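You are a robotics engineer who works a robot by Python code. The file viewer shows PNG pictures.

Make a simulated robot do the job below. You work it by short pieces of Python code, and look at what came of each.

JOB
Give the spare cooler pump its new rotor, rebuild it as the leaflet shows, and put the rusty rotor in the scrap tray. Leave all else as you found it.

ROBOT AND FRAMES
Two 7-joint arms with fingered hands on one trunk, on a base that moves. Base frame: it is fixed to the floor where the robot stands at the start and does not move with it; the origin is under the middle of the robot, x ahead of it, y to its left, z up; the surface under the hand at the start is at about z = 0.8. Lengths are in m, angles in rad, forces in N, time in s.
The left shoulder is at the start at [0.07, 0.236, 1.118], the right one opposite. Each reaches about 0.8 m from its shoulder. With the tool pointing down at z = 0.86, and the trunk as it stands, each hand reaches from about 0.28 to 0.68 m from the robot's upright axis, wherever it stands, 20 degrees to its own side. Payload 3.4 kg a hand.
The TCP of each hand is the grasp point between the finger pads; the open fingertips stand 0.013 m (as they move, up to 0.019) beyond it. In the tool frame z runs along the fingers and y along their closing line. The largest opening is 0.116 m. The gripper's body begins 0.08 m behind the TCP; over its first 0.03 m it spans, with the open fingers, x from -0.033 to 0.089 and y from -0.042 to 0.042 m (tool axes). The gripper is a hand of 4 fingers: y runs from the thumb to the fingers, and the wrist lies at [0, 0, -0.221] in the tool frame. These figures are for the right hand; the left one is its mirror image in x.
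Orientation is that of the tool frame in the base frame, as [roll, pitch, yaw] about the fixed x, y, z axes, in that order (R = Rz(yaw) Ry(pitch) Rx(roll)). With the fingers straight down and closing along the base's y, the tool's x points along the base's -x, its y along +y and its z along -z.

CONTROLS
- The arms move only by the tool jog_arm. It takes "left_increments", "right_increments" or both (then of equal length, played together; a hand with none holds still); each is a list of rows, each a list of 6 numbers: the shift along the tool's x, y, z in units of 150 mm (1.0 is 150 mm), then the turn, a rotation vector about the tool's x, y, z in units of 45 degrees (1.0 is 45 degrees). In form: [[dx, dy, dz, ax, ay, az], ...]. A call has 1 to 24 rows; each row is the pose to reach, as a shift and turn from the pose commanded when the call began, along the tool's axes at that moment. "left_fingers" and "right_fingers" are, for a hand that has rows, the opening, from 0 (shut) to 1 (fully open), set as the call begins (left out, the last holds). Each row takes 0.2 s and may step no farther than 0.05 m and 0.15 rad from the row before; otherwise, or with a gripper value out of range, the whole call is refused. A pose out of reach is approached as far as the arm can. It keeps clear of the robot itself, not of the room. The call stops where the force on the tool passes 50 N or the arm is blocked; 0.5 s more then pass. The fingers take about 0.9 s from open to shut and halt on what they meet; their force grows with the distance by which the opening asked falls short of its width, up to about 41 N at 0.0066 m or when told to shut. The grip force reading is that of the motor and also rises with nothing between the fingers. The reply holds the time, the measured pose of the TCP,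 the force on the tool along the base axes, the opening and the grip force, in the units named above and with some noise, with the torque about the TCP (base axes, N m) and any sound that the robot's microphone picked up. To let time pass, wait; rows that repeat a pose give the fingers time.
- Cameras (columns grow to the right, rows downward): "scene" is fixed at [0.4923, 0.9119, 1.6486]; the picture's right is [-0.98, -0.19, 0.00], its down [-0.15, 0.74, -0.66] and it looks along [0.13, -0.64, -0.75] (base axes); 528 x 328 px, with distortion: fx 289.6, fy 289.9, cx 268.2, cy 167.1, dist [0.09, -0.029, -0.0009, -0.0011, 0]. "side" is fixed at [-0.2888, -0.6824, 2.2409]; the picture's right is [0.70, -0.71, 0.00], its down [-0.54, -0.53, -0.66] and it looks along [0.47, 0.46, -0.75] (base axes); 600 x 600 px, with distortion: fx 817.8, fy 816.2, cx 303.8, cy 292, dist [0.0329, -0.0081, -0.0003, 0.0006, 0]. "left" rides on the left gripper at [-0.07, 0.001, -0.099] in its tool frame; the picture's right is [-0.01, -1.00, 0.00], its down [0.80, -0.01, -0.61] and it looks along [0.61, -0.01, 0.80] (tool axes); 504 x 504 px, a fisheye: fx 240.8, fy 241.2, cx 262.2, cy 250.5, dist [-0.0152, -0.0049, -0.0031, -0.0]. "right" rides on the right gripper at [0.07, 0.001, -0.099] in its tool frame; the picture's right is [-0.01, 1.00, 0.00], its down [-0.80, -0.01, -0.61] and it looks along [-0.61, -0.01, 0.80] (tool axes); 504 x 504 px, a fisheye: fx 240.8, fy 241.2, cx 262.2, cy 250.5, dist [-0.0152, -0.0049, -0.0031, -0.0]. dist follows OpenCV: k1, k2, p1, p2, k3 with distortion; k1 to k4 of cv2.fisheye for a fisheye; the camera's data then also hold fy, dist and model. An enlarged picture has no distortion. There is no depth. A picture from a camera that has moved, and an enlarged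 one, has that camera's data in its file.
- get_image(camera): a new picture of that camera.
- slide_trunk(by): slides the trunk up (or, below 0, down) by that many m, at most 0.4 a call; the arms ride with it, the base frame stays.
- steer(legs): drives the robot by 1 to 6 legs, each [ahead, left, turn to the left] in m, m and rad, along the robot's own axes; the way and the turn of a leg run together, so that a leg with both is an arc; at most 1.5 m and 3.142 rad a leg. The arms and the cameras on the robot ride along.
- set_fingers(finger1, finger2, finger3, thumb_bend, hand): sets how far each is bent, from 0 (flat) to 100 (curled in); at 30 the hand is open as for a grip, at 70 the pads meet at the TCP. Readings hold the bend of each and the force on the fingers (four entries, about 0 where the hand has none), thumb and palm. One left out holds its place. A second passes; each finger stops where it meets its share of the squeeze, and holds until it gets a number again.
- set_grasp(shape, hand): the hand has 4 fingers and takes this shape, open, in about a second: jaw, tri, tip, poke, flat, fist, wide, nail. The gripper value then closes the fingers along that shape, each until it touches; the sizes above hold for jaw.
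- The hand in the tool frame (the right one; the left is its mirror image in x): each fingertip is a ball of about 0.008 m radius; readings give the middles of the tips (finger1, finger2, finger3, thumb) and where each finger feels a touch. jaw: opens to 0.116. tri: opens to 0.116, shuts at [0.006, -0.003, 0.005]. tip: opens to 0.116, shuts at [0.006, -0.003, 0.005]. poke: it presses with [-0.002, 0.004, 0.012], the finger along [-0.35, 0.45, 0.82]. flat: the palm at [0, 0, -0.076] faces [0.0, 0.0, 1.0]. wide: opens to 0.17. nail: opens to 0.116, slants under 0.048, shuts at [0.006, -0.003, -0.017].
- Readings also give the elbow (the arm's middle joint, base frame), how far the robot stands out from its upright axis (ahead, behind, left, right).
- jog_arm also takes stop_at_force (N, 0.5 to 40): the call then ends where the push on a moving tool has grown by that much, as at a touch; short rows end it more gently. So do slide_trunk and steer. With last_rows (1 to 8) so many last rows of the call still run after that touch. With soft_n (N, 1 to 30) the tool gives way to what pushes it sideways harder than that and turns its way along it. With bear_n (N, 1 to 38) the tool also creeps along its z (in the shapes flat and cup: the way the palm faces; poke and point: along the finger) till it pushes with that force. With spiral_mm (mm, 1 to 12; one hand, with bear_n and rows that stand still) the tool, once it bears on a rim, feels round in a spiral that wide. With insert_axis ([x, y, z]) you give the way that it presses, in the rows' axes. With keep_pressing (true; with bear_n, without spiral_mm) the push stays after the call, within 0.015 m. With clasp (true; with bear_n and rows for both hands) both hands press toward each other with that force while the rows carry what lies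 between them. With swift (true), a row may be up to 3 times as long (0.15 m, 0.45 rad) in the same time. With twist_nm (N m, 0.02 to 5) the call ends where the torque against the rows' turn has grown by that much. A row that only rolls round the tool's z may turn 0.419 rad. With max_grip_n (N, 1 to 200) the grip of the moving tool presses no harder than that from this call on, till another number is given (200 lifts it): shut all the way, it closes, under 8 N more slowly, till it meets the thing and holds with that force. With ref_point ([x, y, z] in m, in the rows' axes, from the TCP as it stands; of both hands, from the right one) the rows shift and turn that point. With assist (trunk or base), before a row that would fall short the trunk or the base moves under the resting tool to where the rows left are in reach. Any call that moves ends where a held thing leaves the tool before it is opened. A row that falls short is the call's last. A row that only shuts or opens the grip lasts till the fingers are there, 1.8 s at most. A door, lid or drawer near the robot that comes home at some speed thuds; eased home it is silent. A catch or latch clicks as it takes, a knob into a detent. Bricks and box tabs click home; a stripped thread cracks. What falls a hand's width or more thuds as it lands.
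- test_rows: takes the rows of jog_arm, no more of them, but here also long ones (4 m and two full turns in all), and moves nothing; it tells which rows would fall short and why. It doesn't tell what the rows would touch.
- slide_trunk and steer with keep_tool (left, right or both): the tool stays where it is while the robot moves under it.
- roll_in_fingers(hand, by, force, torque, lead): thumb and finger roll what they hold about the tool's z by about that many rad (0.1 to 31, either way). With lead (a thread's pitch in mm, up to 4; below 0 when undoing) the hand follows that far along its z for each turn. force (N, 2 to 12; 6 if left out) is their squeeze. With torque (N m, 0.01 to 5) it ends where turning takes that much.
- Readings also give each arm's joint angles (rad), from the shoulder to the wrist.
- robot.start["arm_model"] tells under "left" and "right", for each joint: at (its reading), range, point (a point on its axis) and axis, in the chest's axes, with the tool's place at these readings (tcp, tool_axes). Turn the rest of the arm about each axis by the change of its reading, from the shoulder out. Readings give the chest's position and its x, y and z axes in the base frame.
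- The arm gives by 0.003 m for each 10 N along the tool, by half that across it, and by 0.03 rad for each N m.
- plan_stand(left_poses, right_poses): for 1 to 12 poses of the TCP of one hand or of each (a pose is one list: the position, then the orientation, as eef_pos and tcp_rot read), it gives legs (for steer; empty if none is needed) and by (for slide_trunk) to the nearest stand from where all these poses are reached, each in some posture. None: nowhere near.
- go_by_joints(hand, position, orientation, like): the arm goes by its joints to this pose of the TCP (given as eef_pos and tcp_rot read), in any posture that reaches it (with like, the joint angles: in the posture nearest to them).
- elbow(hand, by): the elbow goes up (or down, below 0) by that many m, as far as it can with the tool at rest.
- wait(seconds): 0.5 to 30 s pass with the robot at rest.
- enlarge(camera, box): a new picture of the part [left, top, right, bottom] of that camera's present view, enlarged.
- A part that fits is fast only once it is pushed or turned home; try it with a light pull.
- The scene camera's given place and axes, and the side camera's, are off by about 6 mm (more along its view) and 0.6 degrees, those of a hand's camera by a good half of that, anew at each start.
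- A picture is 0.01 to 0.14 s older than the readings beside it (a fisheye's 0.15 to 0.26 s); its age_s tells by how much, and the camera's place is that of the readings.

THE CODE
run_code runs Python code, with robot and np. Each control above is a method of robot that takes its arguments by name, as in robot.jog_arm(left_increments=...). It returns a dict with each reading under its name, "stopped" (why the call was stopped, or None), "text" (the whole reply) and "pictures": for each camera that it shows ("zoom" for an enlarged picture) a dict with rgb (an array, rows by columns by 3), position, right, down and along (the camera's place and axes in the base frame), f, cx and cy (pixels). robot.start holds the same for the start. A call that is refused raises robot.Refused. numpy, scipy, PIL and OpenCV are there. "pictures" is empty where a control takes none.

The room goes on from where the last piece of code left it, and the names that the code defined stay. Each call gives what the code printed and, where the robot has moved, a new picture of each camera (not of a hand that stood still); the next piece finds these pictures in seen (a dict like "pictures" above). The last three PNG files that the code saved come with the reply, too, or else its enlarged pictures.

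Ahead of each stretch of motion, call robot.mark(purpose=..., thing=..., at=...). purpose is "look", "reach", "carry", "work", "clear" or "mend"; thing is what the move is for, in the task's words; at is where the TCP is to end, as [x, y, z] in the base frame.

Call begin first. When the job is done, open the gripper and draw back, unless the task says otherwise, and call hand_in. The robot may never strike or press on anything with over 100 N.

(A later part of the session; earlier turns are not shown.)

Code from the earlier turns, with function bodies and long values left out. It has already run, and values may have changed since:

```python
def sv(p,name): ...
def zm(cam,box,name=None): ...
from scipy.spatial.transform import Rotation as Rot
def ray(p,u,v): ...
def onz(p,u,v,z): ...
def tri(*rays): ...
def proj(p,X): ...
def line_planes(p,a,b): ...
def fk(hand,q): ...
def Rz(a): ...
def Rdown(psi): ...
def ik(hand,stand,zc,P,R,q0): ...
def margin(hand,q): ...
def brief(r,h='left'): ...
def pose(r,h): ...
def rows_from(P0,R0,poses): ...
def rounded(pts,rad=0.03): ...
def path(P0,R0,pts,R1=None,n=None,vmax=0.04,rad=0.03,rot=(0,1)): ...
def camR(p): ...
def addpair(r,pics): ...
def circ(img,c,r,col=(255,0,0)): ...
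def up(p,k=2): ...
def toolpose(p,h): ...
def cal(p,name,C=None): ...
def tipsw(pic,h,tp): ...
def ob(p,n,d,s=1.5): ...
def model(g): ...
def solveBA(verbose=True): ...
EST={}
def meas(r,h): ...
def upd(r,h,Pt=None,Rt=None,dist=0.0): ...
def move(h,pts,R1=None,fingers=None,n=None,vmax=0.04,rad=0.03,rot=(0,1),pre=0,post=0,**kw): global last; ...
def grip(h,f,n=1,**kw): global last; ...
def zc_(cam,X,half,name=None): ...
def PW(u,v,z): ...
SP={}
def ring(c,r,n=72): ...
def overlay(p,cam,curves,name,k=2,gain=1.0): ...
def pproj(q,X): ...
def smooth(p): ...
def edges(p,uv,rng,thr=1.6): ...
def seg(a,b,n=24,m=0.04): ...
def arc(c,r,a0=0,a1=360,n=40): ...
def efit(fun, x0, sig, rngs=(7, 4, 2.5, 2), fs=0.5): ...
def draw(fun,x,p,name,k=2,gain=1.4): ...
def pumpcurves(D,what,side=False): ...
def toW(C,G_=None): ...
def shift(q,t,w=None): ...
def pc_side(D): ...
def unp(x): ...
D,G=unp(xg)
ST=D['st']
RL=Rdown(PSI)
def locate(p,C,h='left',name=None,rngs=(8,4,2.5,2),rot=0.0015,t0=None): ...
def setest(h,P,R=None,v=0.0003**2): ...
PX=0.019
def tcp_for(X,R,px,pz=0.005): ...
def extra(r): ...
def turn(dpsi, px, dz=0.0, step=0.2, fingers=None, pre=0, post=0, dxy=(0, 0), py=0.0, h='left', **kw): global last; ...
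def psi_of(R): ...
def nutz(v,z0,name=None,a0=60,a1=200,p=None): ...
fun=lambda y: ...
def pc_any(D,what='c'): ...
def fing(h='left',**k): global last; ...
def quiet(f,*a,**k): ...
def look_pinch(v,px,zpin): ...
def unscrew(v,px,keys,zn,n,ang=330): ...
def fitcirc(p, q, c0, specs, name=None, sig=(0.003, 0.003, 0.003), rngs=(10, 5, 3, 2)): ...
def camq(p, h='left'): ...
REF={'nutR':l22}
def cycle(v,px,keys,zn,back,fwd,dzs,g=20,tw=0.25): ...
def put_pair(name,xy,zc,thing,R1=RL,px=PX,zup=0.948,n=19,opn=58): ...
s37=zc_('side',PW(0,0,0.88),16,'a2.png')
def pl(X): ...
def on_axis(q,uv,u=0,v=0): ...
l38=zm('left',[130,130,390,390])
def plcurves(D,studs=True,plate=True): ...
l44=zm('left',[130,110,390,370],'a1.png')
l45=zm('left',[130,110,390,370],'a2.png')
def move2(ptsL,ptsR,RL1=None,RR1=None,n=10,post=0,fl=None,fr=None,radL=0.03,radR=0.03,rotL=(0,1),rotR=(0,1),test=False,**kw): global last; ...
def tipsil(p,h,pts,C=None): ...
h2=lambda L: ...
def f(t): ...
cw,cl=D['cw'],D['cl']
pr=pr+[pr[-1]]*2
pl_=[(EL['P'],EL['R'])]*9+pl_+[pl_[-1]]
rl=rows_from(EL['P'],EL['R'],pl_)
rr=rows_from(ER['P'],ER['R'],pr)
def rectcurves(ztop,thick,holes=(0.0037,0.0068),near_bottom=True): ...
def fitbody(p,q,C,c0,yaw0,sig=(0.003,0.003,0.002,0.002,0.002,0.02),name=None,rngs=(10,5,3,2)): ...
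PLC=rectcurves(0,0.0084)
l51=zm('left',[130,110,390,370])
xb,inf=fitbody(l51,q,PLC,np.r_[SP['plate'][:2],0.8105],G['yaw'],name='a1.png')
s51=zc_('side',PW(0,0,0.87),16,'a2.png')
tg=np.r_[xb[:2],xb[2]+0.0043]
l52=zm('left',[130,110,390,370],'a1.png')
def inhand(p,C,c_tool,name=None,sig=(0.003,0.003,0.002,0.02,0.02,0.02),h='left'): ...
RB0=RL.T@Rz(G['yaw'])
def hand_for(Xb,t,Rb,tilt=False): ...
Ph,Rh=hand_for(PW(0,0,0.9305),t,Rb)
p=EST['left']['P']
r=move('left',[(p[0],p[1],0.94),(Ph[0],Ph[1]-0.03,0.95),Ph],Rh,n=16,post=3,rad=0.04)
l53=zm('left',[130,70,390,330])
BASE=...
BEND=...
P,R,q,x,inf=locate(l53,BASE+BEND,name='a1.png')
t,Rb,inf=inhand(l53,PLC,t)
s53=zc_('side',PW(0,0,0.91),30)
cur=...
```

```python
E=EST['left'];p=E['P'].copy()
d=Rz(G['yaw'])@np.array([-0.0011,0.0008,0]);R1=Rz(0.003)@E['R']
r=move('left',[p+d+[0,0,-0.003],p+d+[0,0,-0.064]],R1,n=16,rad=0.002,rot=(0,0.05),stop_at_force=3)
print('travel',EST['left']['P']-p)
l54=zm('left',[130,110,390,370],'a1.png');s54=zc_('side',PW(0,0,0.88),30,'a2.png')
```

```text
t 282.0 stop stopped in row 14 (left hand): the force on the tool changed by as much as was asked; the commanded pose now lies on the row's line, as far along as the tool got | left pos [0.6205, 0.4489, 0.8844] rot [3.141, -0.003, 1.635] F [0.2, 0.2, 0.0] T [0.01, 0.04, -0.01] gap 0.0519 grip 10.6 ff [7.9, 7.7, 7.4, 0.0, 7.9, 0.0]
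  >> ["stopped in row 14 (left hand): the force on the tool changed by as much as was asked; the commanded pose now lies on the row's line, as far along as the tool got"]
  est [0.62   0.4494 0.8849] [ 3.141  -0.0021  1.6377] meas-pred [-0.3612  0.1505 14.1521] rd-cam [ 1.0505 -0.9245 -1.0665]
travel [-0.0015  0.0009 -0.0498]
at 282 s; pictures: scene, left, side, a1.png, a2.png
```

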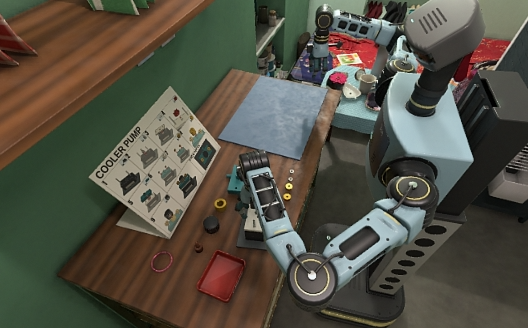

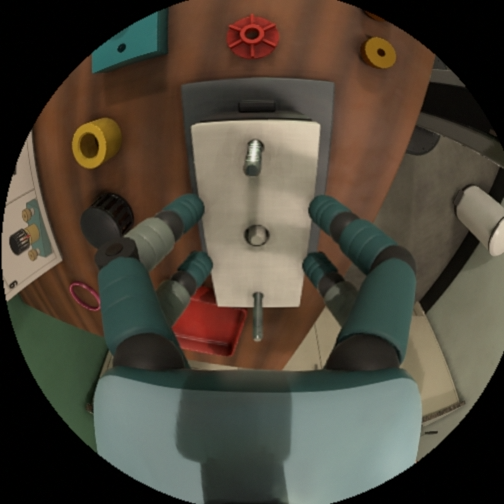

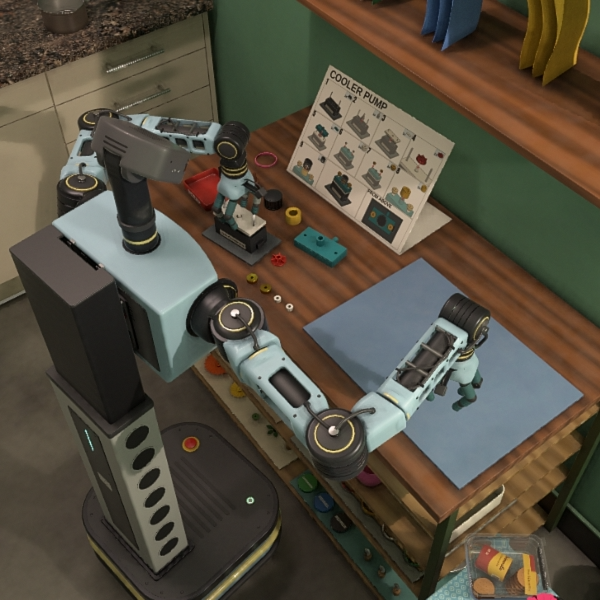

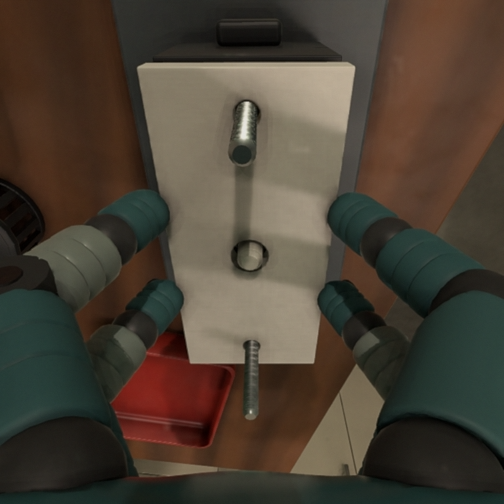

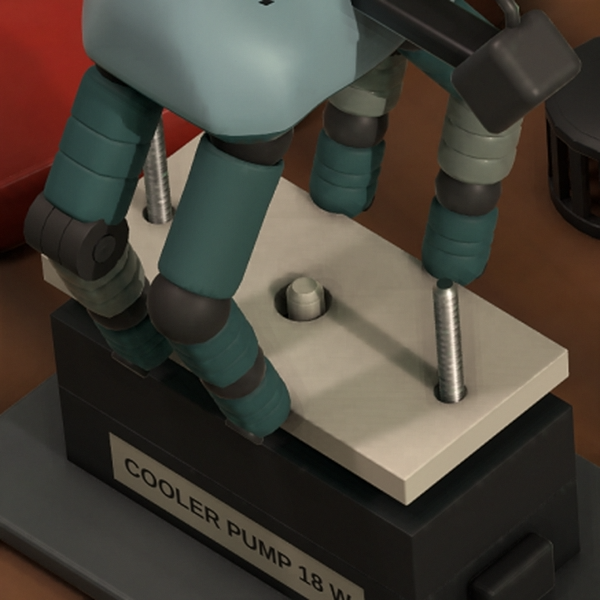

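```python
STUDS=[seg((u,v,0.886),(u,v,0.911),12) for v in(-ST,ST) for u in(-0.0029,0.0029)]+[arc((0,v,0.9143),0.0019,0,360,16) for v in(-ST,)]
l54w=zm('left',[130,70,390,330])
P,R,q,x,inf=locate(l54w,BASE+BEND[:1]+BEND[3:]+STUDS,name='a1.png');print(P,x*1000,inf)
t,Rb,inf=inhand(l54w,PLC[:4]+PLC[6:],t);print(t*1000,inf)
print('plate centre',pl(P+R@t),'rot',Rot.from_matrix(Rz(-G['yaw'])@R@Rb).as_rotvec())
l55=zm('left',[232,210,282,260],'a2.png');s55=zc_('side',PW(0,0,0.88),8,'a3.png')
q55=shift(cal(l55,'left'),x[:3],x[3:])
qs=cal(s51,'side');print('shaft top by side cam (before)',pl(onz(qs,306,229,0.8853)))
```

```text
[0.6209 0.4491 0.8851] [ 1.507  -0.6547 -0.2725 -0.8633  0.0221  0.6363] {'n': 163, 'inl': 0.9754601226993865, 'med': 0.33204289896049416}
[-0.6991  0.5254  5.2233] {'n': 139, 'inl': 0.935251798561151, 'med': 0.12655793456137493}
plate centre [-0.0001  0.0002  0.8799] rot [ 0.0091  0.0005 -0.0043]
shaft top by side cam (before) [ 0.0002 -0.0001  0.8853]
at 282 s; pictures: a1.png, a2.png, a3.png
```

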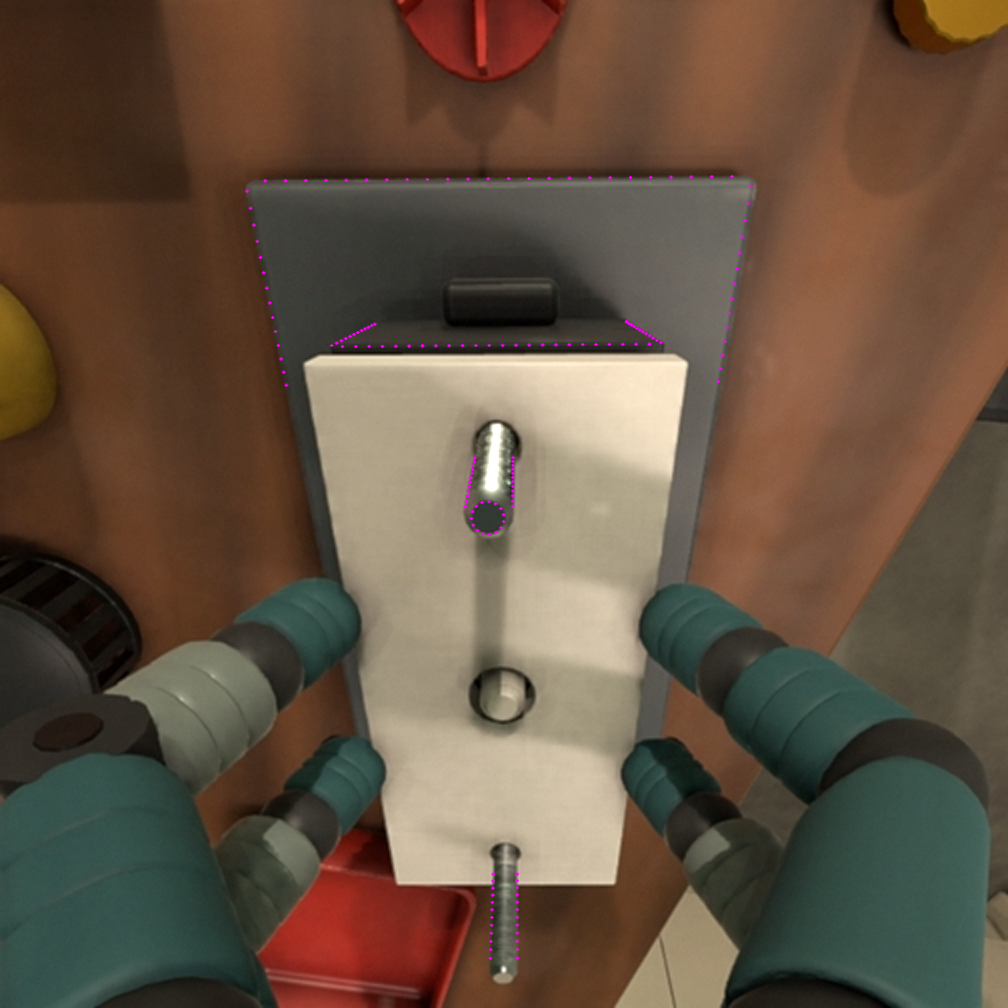

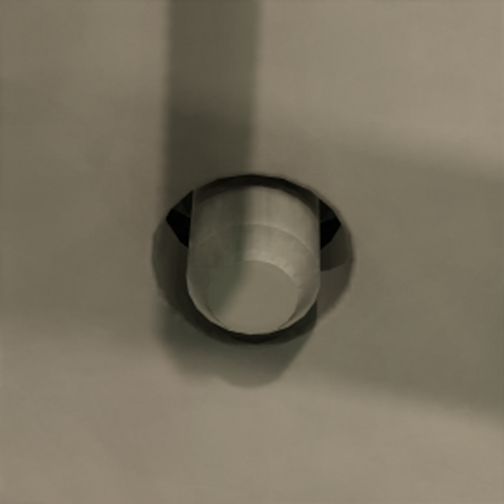

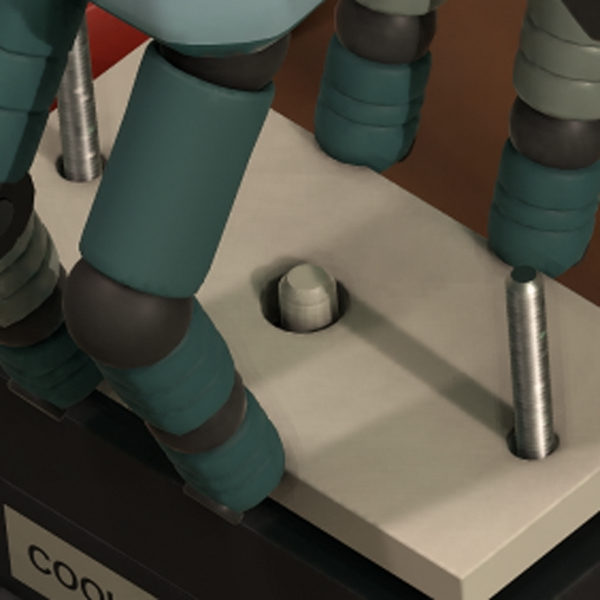

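```python
yh,i1=fitcirc(l55,q55,PW(0,0,0.8799),[(0,0.0068,60,300)],sig=(0.002,0.002,0.0001));print('hole',pl(yh),i1)
fun=lambda y:[(l55,pproj(q55,arc(np.r_[y[:2],0.8853],y[2],0,360,40)))]
ys,i2=efit(fun,np.r_[onz(q55,254,297,0.8853)[:2],0.003],[0.001,0.001,0.0005],rngs=(6,3,2));print('shaft',pl(np.r_[ys[:2],0]),ys[2],i2)
draw(fun,ys,l55,'a1.png')
qs=cal(s55,'side')
print('side: shaft',pl(onz(qs,307.5,276,0.8853)),'hole',pl(onz(qs,305,303,0.8799)))
```

```text
hole [-0.0001  0.0003  0.8799] {'n': 41, 'inl': 0.7073170731707317, 'med': 0.5165354558371738}
shaft [-0.0003 -0.0003  0.    ] 0.0030129474189402442 {'n': 31, 'inl': 0.7096774193548387, 'med': 0.3512203254312584}
side: shaft [ 0.0003 -0.0004  0.8853] hole [-0.0005 -0.      0.8799]
at 282 s; pictures: a1.png
```

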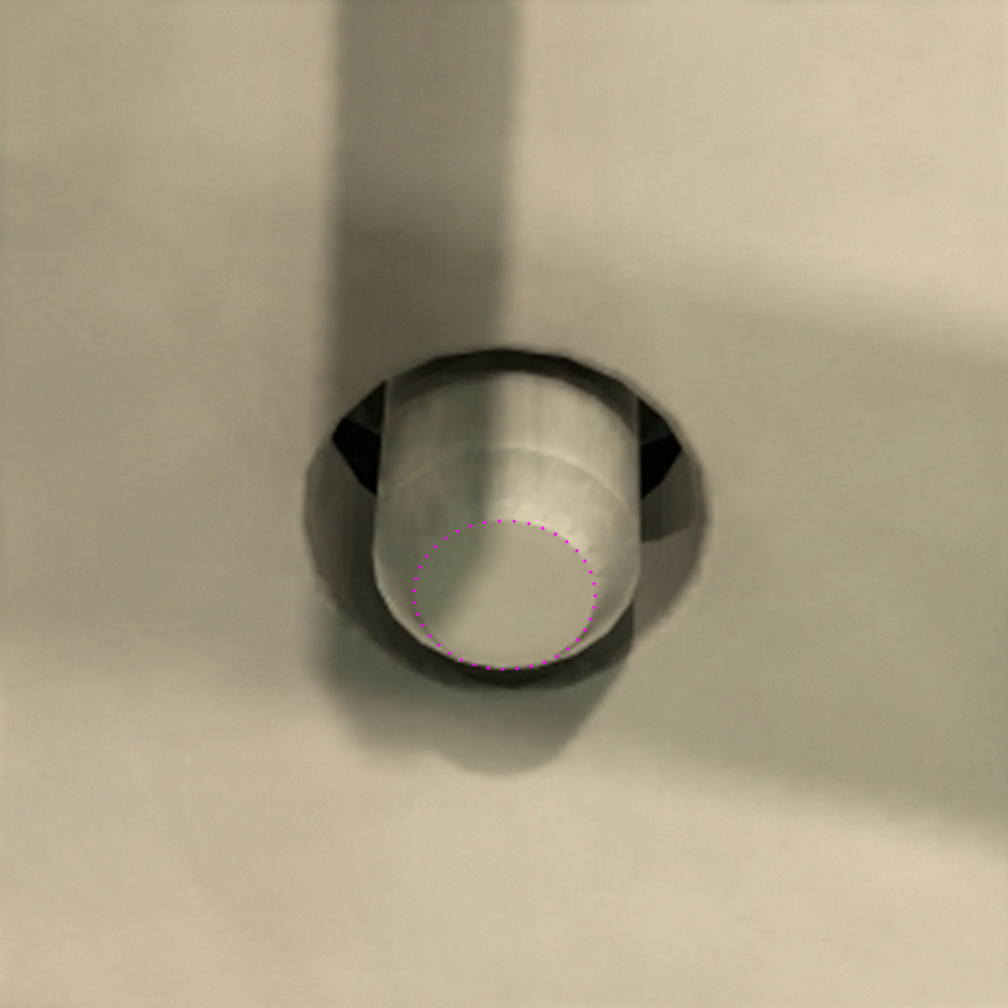

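```python
E=EST['left'];p=E['P'].copy()
d=Rz(G['yaw'])@np.array([0.0001,-0.0009,0])
ps=[(p+d+[0,0,z],E['R']) for z in(0.0003,0.0003,-0.001,-0.003,-0.006,-0.009,-0.012,-0.015)]
r=robot.jog_arm(left_increments=rows_from(p,E['R'],ps),stop_at_force=4);last=r;brief(r);extra(r);upd(r,'left',ps[-1][0],ps[-1][1],0.015)
print('travel',EST['left']['P']-p)
l54=zm('left',[130,110,390,370],'a1.png');s54=zc_('side',PW(0,0,0.88),30,'a2.png')
```

```text
t 284.3 stop stopped in row 8 (left hand): the force on the tool changed by as much as was asked; the commanded pose now lies on the row's line, as far along as the tool got | left pos [0.6215, 0.4481, 0.876] rot [3.141, -0.001, 1.637] F [0.6, 0.6, -0.4] T [-0.05, -0.06, 0.02] gap 0.052 grip 9.9 ff [8.2, 7.2, 7.0, 0.1, 8.2, 0.1]
  >> ["left joints allow a turn about the tool's z of: [4.014, -1.92]", "stopped in row 8 (left hand): the force on the tool changed by as much as was asked; the commanded pose now lies on the row's line, as far along as the tool got"]
  est [0.6209 0.4485 0.8764] [ 3.1407 -0.0017  1.6374] meas-pred [ 0.7578 -0.0226  6.5076] rd-cam [ 1.1856 -0.7022 -0.8816]
travel [ 0.0009 -0.0009 -0.0085]
at 284 s; pictures: scene, left, side, a1.png, a2.png
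```

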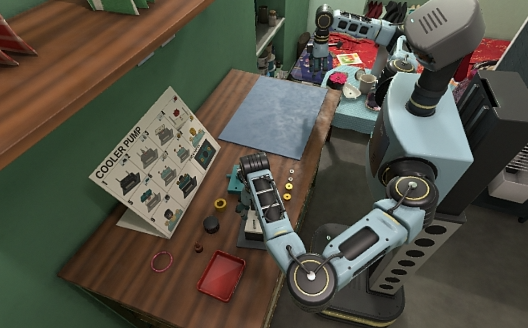

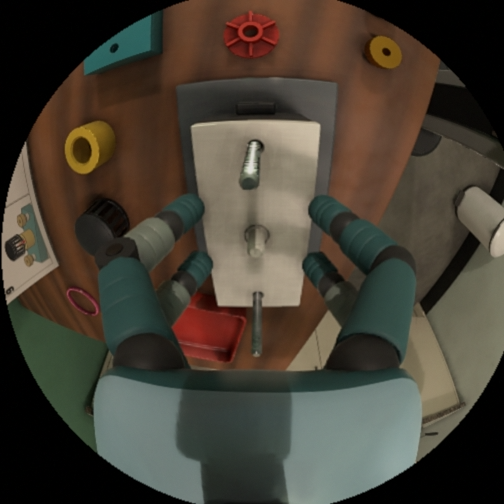

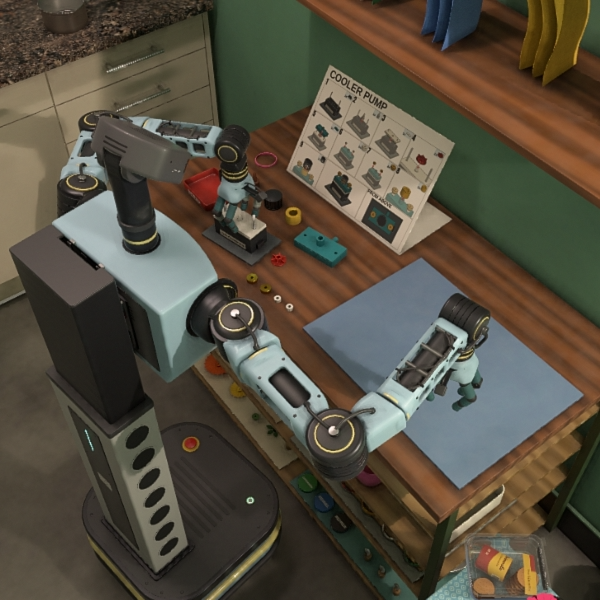

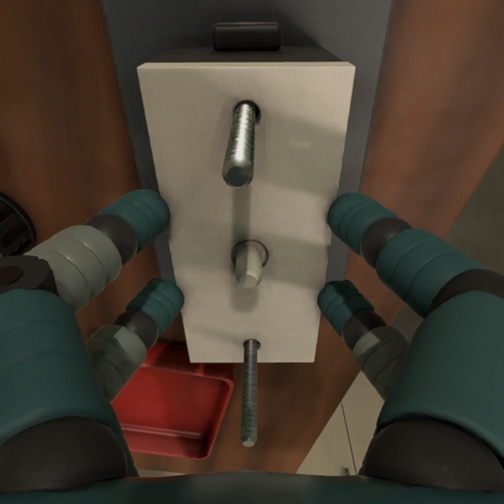

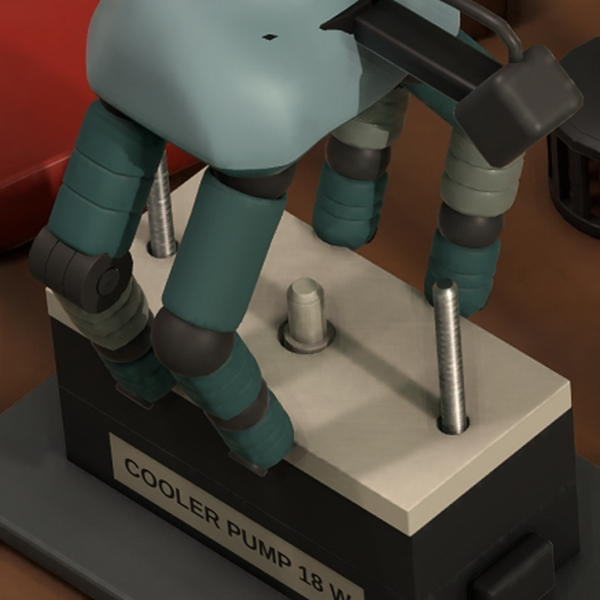

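```python
tg=tcp_for(SP['imp'],RL,PX,0.0)
robot.mark(purpose='reach',thing='impeller',at=tg.tolist())
p=EST['left']['P']
r=move('left',[(p[0],p[1],0.90)],fingers=0.62,pre=1,n=2)
r=move('left',[(p[0],p[1],0.95),(tg[0],tg[1],0.945),tg+[0,0,0.018]],RL,n=12,post=3,rad=0.03,fingers=0.40,max_grip_n=24)
IMP=[(0,0.0078,-90,90),(0,0.005,0,360),(-0.0107,0.0183,130,230)]
l56=zm('left',[190,170,330,310]);q=camq(l56)
y,inf=fitcirc(l56,q,np.r_[SP['imp'][:2],0.8155],IMP,'a1.png',sig=(0.003,0.003,0.002));print(y,inf,SP['imp'])
for nm in('imp_on','imp'):
    pp=REF[nm];qq=cal(pp,'left');Pl,Rl=toolpose(pp,'left')
    yy,inf=fitcirc(pp,qq,Pl+Rl@np.array([0.019,0,0.0025]),IMP,sig=(0.003,0.003,0.002));print(nm,Rl.T@(yy-Pl),inf)
s56=zc_('side',PW(0,0,0.87),26,'a2.png')
```

```text
t 286.1 stop None | left pos [0.6202, 0.4489, 0.8981] rot [3.139, -0.003, 1.635] F [0.4, 0.3, 0.0] T [0.02, 0.03, 0.02] gap 0.0722 grip 0.1 ff [0.0, 0.0, 0.0, 0.1, 0.1, 0.0]
  est [0.6203 0.4487 0.8994] [ 3.1402 -0.0021  1.6368] meas-pred [-1.1431  0.4191 -1.0105] rd-cam [ 0.8717  0.0596 -1.7789]
t 289.2 stop None | left pos [0.6364, 0.3111, 0.8355] rot [-3.138, -0.003, 1.653] F [-0.8, -0.4, 0.0] T [0.0, 0.01, 0.01] gap 0.0466 grip 0.0 ff [0.0, 0.0, 0.0, 0.0, 0.0, 0.0]
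  est [0.6361 0.3117 0.8359] [-3.1408 -0.0013  1.6538] meas-pred [ 0.0337  0.1394 -0.3454] rd-cam [ 0.5174 -1.2218 -0.5871]
[0.6334 0.3293 0.8162] {'n': 128, 'inl': 0.859375, 'med': 0.3466100541595766} [0.6345 0.3305 0.8181]
imp_on [0.0198 0.     0.0038] {'n': 126, 'inl': 0.9523809523809523, 'med': 0.2239831329033918}
imp [ 0.0181 -0.0006  0.0022] {'n': 128, 'inl': 0.8046875, 'med': 0.3830781565168681}
at 289 s; pictures: scene, left, side, a1.png, a2.png
```

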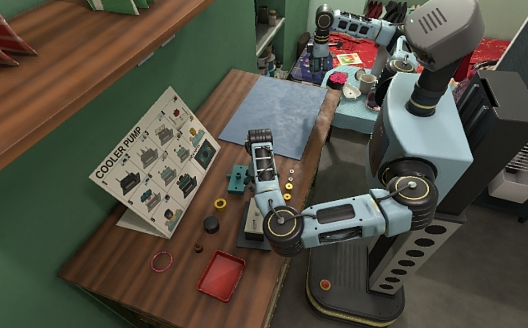

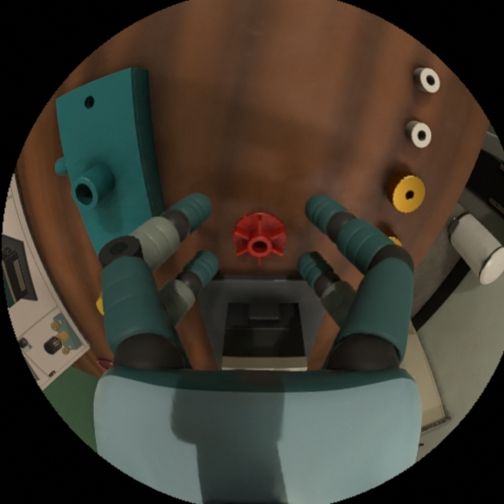

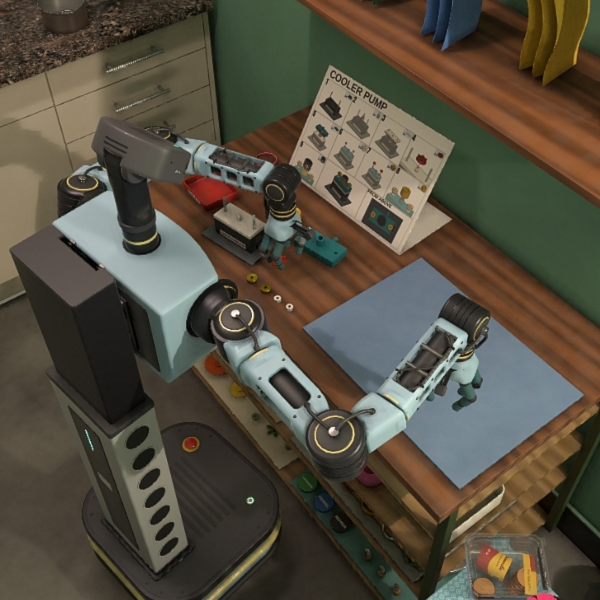

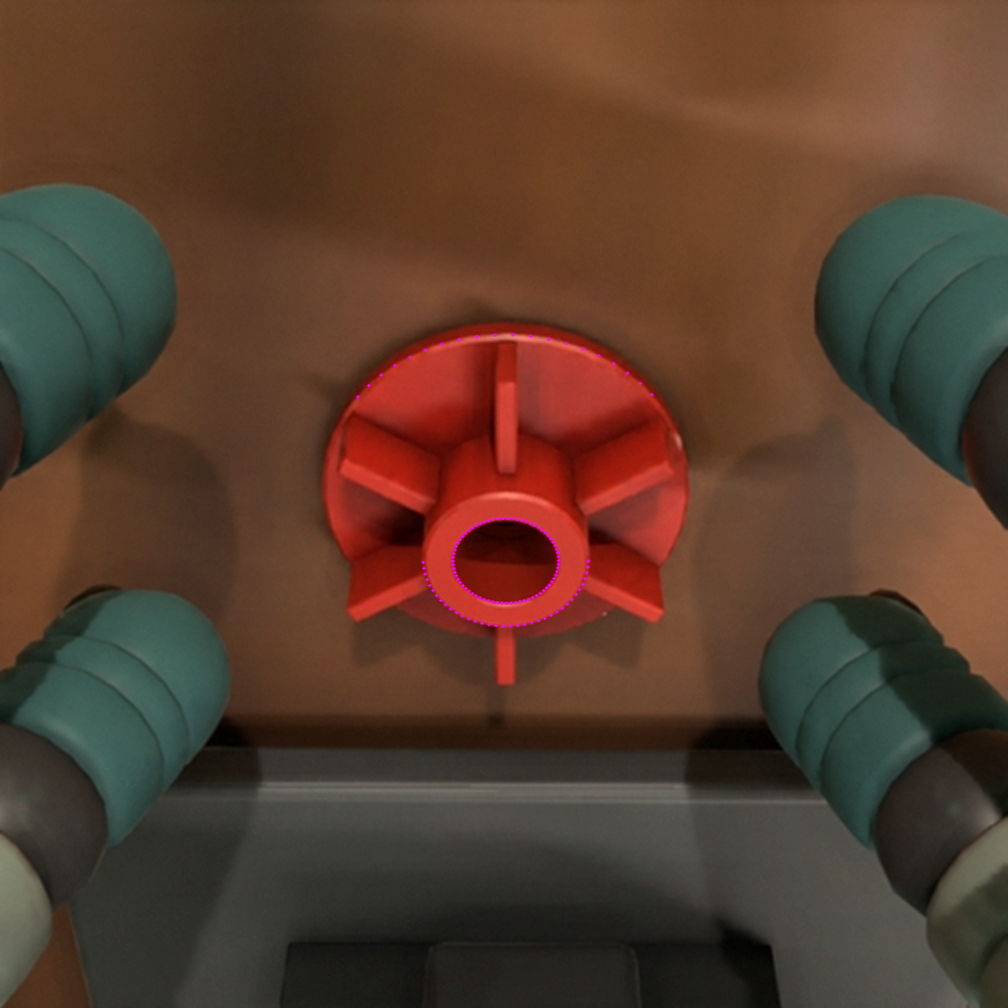

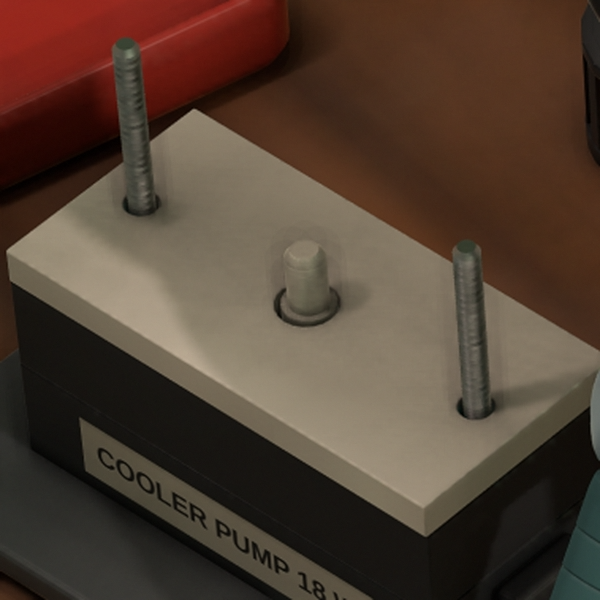

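```python
y,inf=fitcirc(l56,q,np.r_[y[:2],0.8154],IMP[:2],sig=(0.003,0.003,0.0001));print(y,inf)
tg=tcp_for(np.r_[y[:2],0.8181],RL,PX,0.0)
r=move('left',[tg],n=4)
r=fing(finger2=72,finger3=72)
l57=zm('left',[190,190,330,330],'a1.png')
if min(r['left_finger forces'][1:3])>2:
    hv=tcp_for(PW(0,0,0.9085),RL,PX,0.0)
    robot.mark(purpose='carry',thing='impeller',at=tcp_for(PW(0,0,0.8875),RL,PX,0.0).tolist())
    p=EST['left']['P']
    r=move('left',[(p[0],p[1],0.955),(hv[0],hv[1],0.96),hv],RL,n=15,post=3,rad=0.022)
    print(r['left_fingertips'],r.get('left_touch'))
    l58=zm('left',[130,110,390,370]);l59=zm('left',[190,190,330,330],'a2.png');s59=zc_('side',PW(0,0,0.89),18,'a3.png')
```

```text
[0.6333 0.33   0.8154] {'n': 108, 'inl': 0.9629629629629629, 'med': 0.31039299091143113}
t 290.5 stop None | left pos [0.6355, 0.3104, 0.8176] rot [-3.138, -0.003, 1.651] F [0.0, 0.5, 0.0] T [-0.01, 0.02, 0.02] gap 0.0466 grip 0.1 ff [0.1, 0.0, 0.0, 0.0, 0.1, 0.1]
  est [0.6349 0.311  0.8179] [-3.1398 -0.0017  1.6532] meas-pred [-0.0961 -0.1257 -0.5205] rd-cam [ 1.3266 -1.0504  0.0411]
  fing t 291.7 bend [54.0, 65.0, 66.0, 54.0] ff [0.1, 5.4, 5.4, 0.1, 0.0, 0.0] F [-0.1, -0.5, 1.4] tips [[-0.0187, 0.0309, 0.0048], [0.0193, 0.0151, 0.0055], [0.0191, -0.0138, 0.0047], [-0.018, -0.0309, 0.0043]] touch [None, [0.0191, 0.0102, 0.0065], [0.0193, -0.0091, 0.0069], None] None
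t 295.4 stop None | left pos [0.6233, 0.4291, 0.9082] rot [3.138, 0.003, 1.661] F [0.1, -0.6, -0.7] T [0.01, -0.01, 0.02] gap 0.0474 grip 5.2 ff [0.0, 5.6, 5.6, 0.1, 0.0, 0.1]
  est [0.6231 0.4293 0.9081] [3.1409 0.0011 1.6576] meas-pred [-0.1873 -0.0732 -0.5171] rd-cam [ 0.608  -0.3052  0.4342]
[[-0.0187, 0.0309, 0.0048], [0.0193, 0.0151, 0.0055], [0.0192, -0.0127, 0.0048], [-0.018, -0.0309, 0.0043]] [None, [0.0181, 0.0108, 0.0068], [0.019, -0.0088, 0.0058], None]
at 295 s; pictures: scene, left, side, a1.png, a2.png, a3.png
```

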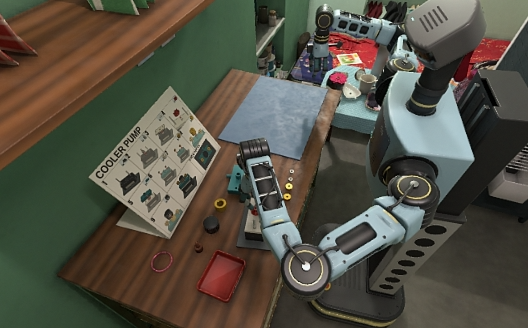

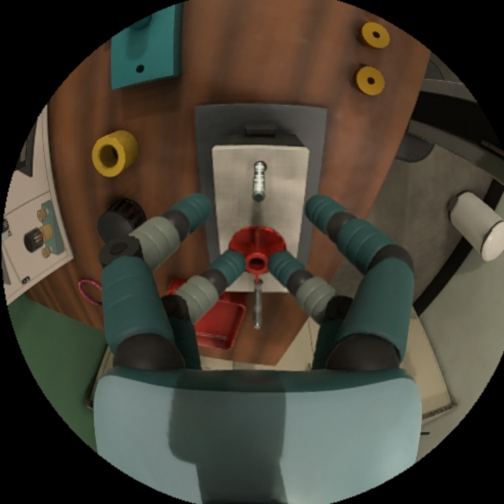

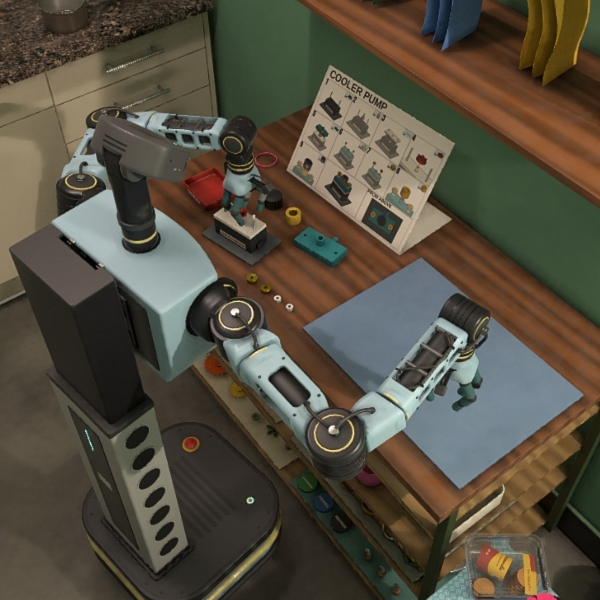

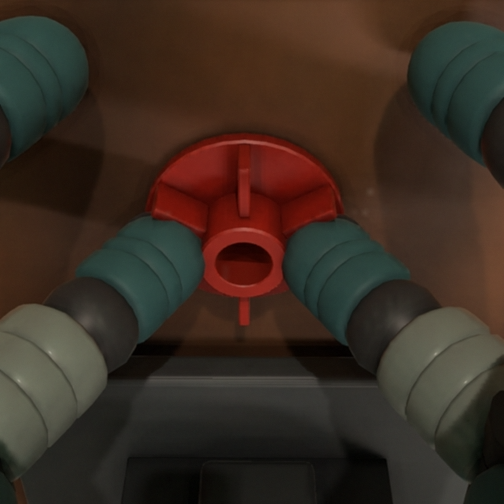

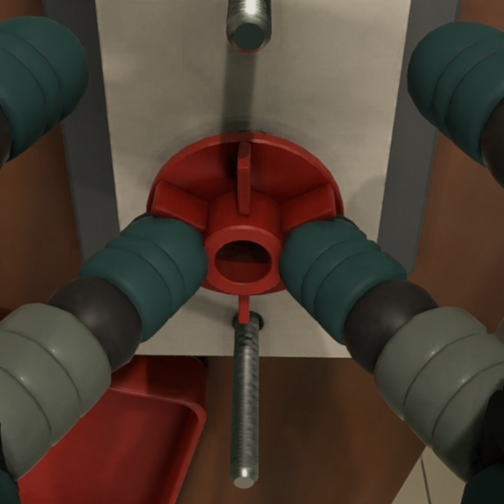

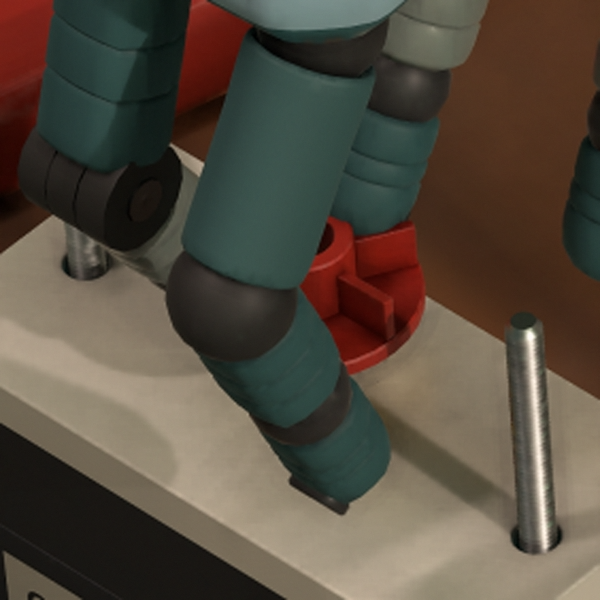

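```python
FIX=BASE[1:]+BEND[:1]+[seg((u,v,0.874),(u,v,0.911),12) for v in(-ST,) for u in(-0.0029,0.0029)]+[seg((u,ST,0.89),(u,ST,0.911),12) for u in(-0.0029,0.0029)]+[arc((0,-ST,0.9143),0.0019,0,360,16)]+plcurves(D,False)[1:4]+BASE[:1]
P,R,q,x,inf=locate(l58,FIX);print(P,x*1000,inf)
q59=shift(cal(l59,'left'),x[:3],x[3:]);qs=cal(s59,'side')
def joint(items,c0,sig,names=(),rngs=(10,5,3,2)):
    def fun(y):
        out=[]
        for p,q,specs in items:
            az=np.degrees(np.arctan2(q['along'][1],q['along'][0]))
            out+=[(p,pproj(q,arc(y+np.array([0,0,dz]),r,az+a0,az+a1,max(8,int(abs(a1-a0)/4))))) for dz,r,a0,a1 in specs]
        return out
    y,inf=efit(fun,c0,sig,rngs=rngs)
    for (p,_,_),n in zip(items,names):draw(fun,y,p,n)
    return y,inf
HS=[(0,0.0078,-70,70),(0,0.005,0,360),(-0.0132,0.0183,130,230)]
SS=[(-0.0132,0.0183,200,255),(-0.0107,0.0185,275,310),(0,0.0078,230,330)]
y,inf=joint([(l59,q59,HS),(s59,qs,SS)],P+R@np.array([0.019,0,0.003]),[0.003]*3,('a1.png','a2.png'));print('now',pl(y),R.T@(y-P),inf)
P0_,R0_,q0_,x0_,i0=locate(l38,plcurves(D))
y0,inf=joint([(l38,q0_,HS),(s37,cal(s37,'side'),SS)],PW(0,0,0.8847),[0.003]*3);print('seated ref',pl(y0),inf)
print('shaft',pl(onz(cal(s56,'side'),305,246,0.8853)))
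```

```text
[0.6236 0.4292 0.9077] [ 0.9407 -0.1707  0.0035 -0.3557 -0.0829  0.0876] {'n': 224, 'inl': 0.90625, 'med': 0.4218760269115354}
now [ 0.0007 -0.0006  0.9036] [0.0186 0.0004 0.0041] {'n': 176, 'inl': 0.7954545454545454, 'med': 0.42973091687833115}
seated ref [-0.      0.      0.8843] {'n': 187, 'inl': 0.946524064171123, 'med': 0.21811076658451312}
shaft [ 0.0006 -0.0001  0.8853]
at 295 s; pictures: a1.png, a2.png
```

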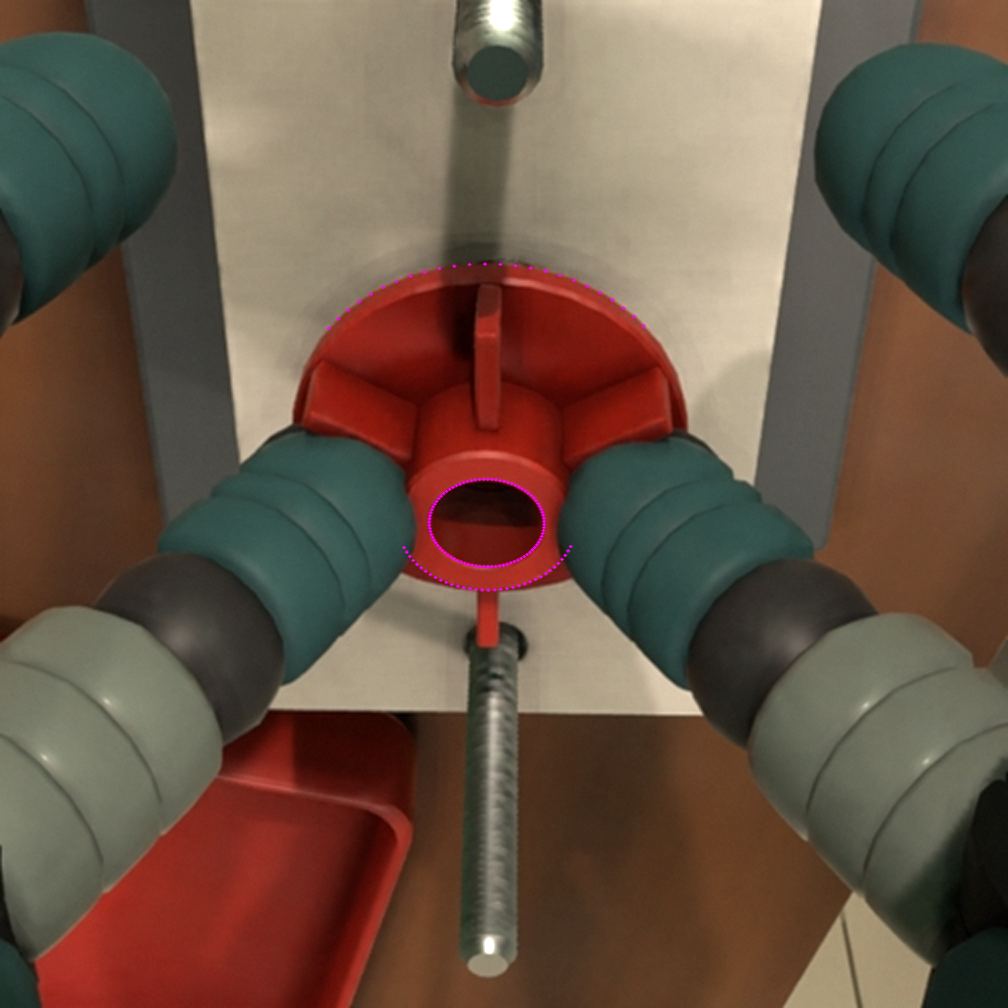

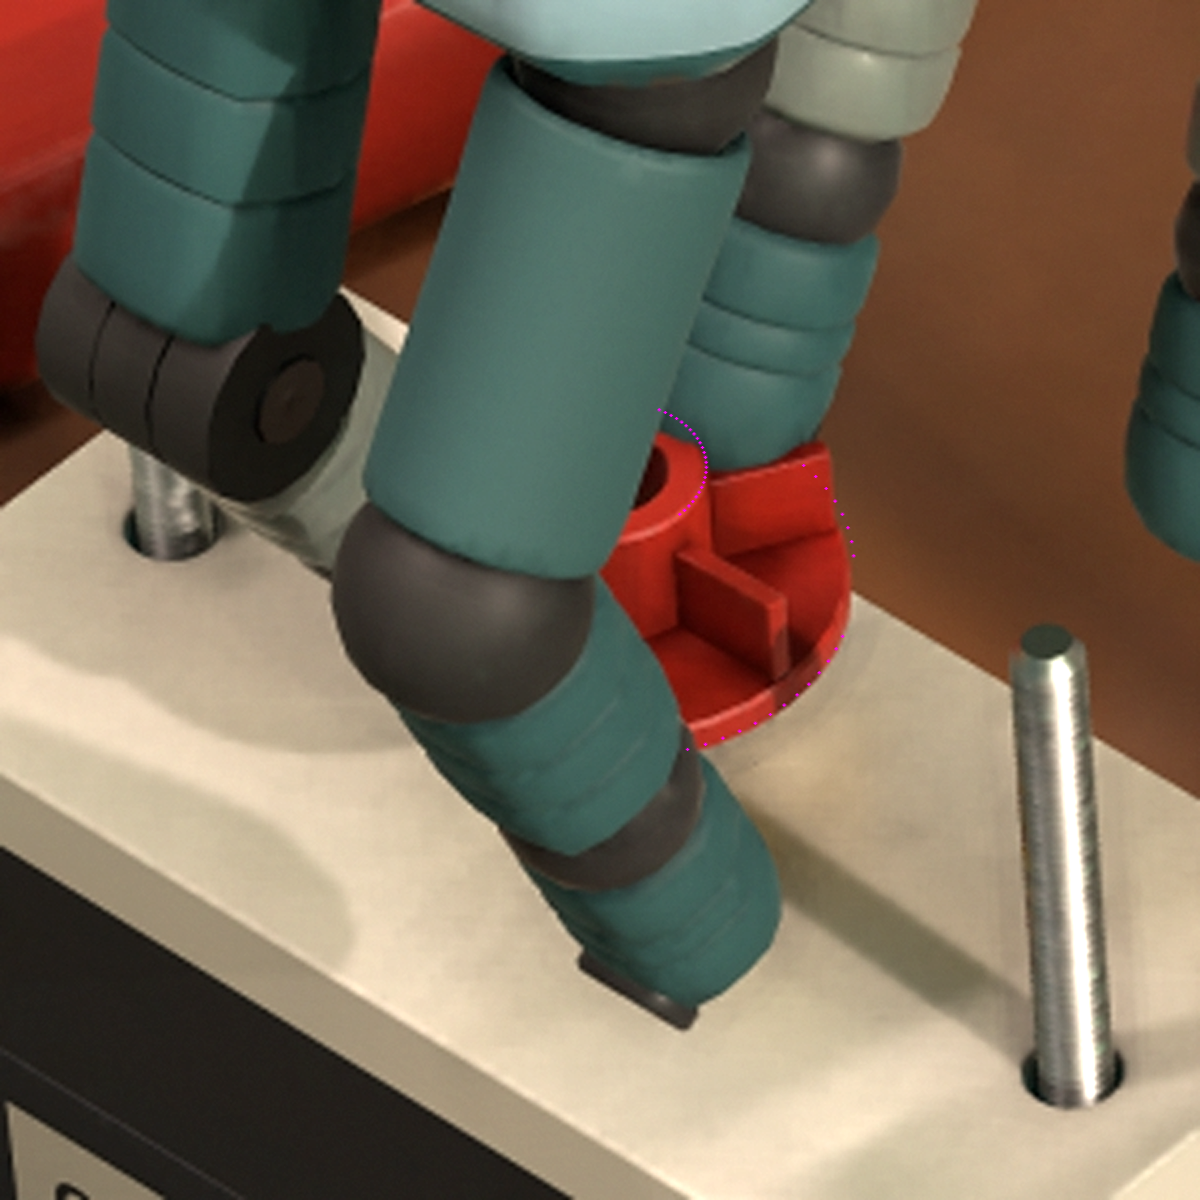

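```python
E=EST['left'];p=E['P'].copy()
d=Rz(G['yaw'])@np.array([-0.0005,0.0003,0])
r=move('left',[p+d+[0,0,-0.003],p+d+[0,0,-0.024]],n=10,rad=0.002,stop_at_force=4)
print('travel',EST['left']['P']-p,r['left_fingertips'])
l60=zm('left',[190,190,330,330],'a1.png');s60=zc_('side',PW(0,0,0.88),18,'a2.png')
```

```text
t 297.9 stop stopped in row 10 (left hand): the force on the tool changed by as much as was asked; the commanded pose now lies on the row's line, as far along as the tool got | left pos [0.6232, 0.43, 0.8902] rot [3.138, 0.001, 1.661] F [0.3, 0.6, 2.2] T [0.04, 0.04, 0.02] gap 0.0474 grip 6.6 ff [0.0, 6.6, 6.7, 0.0, 0.0, 0.1]
  >> ["stopped in row 10 (left hand): the force on the tool changed by as much as was asked; the commanded pose now lies on the row's line, as far along as the tool got"]
  est [0.623  0.4298 0.8898] [3.1407 0.0007 1.6591] meas-pred [0.4598 0.3025 5.6383] rd-cam [0.4196 0.33   0.8389]
travel [-0.0001  0.0006 -0.0184] [[-0.0187, 0.0309, 0.0048], [0.0188, 0.0139, 0.0059], [0.0192, -0.0127, 0.0048], [-0.018, -0.0309, 0.0043]]
at 298 s; pictures: scene, left, side, a1.png, a2.png
```

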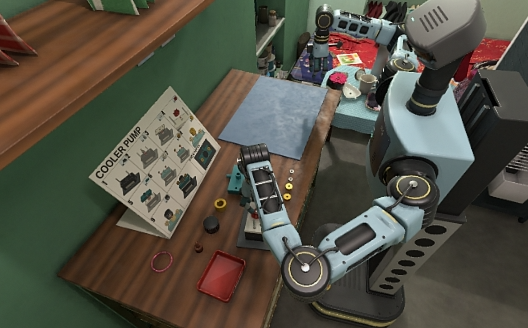

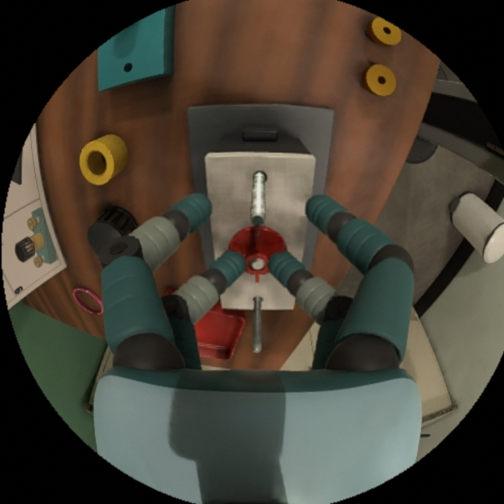

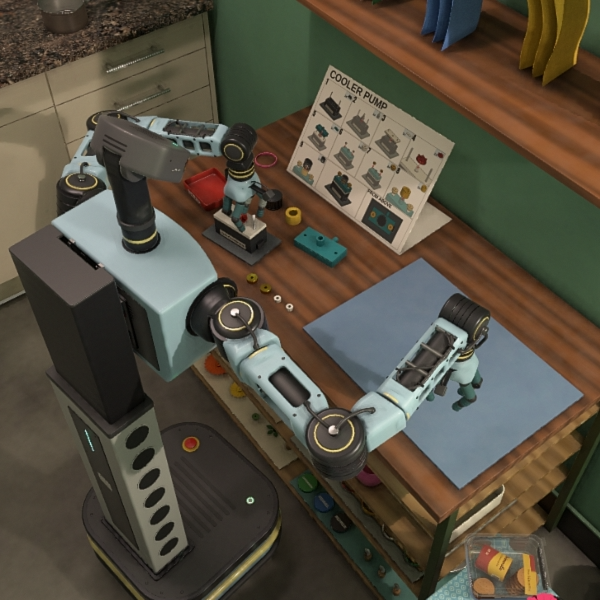

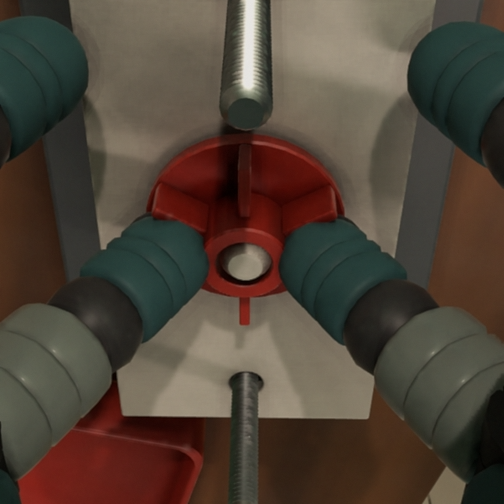

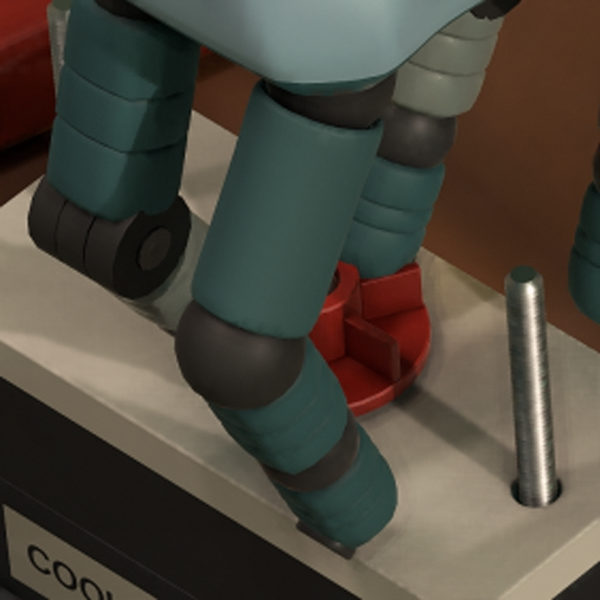

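```python
robot.mark(purpose='reach',thing='pump cover',at=SP['cover'].tolist())
p=EST['left']['P'];tg=SP['cover']
r=move('left',[(p[0],p[1],0.952),(tg[0],tg[1],0.945),tg+[0,0,0.025]],RL,n=14,pre=1,post=3,rad=0.03,fingers=0.64,max_grip_n=12)
CVC=[seg((-cw,-cl,0),(cw,-cl,0)),seg((-cw,cl,0),(cw,cl,0)),seg((-cw,-cl,0),(-cw,cl,0),40),seg((cw,-cl,0),(cw,cl,0),40)]+[arc((0,v,0),0.0039,180,360,14) for v in(-ST,ST)]+[arc((0,0,0.0199),0.0063,0,360,30),seg((-cw,-cl,-0.0215),(cw,-cl,-0.0215))]
l61=zm('left',[130,110,390,370]);q=camq(l61)
xb,inf=fitbody(l61,q,CVC,tg+RL@np.array([0.0118,0,-0.0052]),G['yaw'],name='a1.png');print(xb,inf,tg)
s61=zc_('side',PW(0,0,0.88),16,'a2.png')
y0,inf=joint([(s61,cal(s61,'side'),[(0,0.005,0,360),(0,0.0078,-80,80),(-0.0132,0.0183,100,260)])],PW(0,0,0.8843),[0.0003,0.0003,0.003]);print('now',pl(y0),inf)
y0,inf=joint([(s37,cal(s37,'side'),[(0,0.005,0,360),(0,0.0078,-80,80),(-0.0132,0.0183,100,260)])],PW(0,0,0.8843),[0.0003,0.0003,0.003]);print('orig',pl(y0),inf)
```

```text
t 302.5 stop None | left pos [0.7309, 0.2722, 0.8418] rot [3.14, 0.001, 1.652] F [0.2, -0.5, 0.6] T [-0.03, 0.01, 0.01] gap 0.0746 grip 0.1 ff [0.0, 0.0, 0.0, 0.1, 0.0, 0.0]
  est [0.7302 0.272  0.8419] [-3.1415  0.0011  1.6533] meas-pred [-0.1815 -0.4471 -1.0625] rd-cam [1.3975 0.5618 0.2192]
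[0.7312 0.2829 0.8236 0.0013 0.0002 0.0863] {'n': 210, 'inl': 0.9619047619047619, 'med': 0.13012826785193748} [0.7304 0.2724 0.8178]
now [ 0.0002 -0.0002  0.8843] {'n': 168, 'inl': 0.9583333333333334, 'med': 0.4081656087907404}
orig [-0.0001 -0.      0.8844] {'n': 169, 'inl': 0.9526627218934911, 'med': 0.4123826671051001}
at 303 s; pictures: scene, left, side, a1.png, a2.png
```

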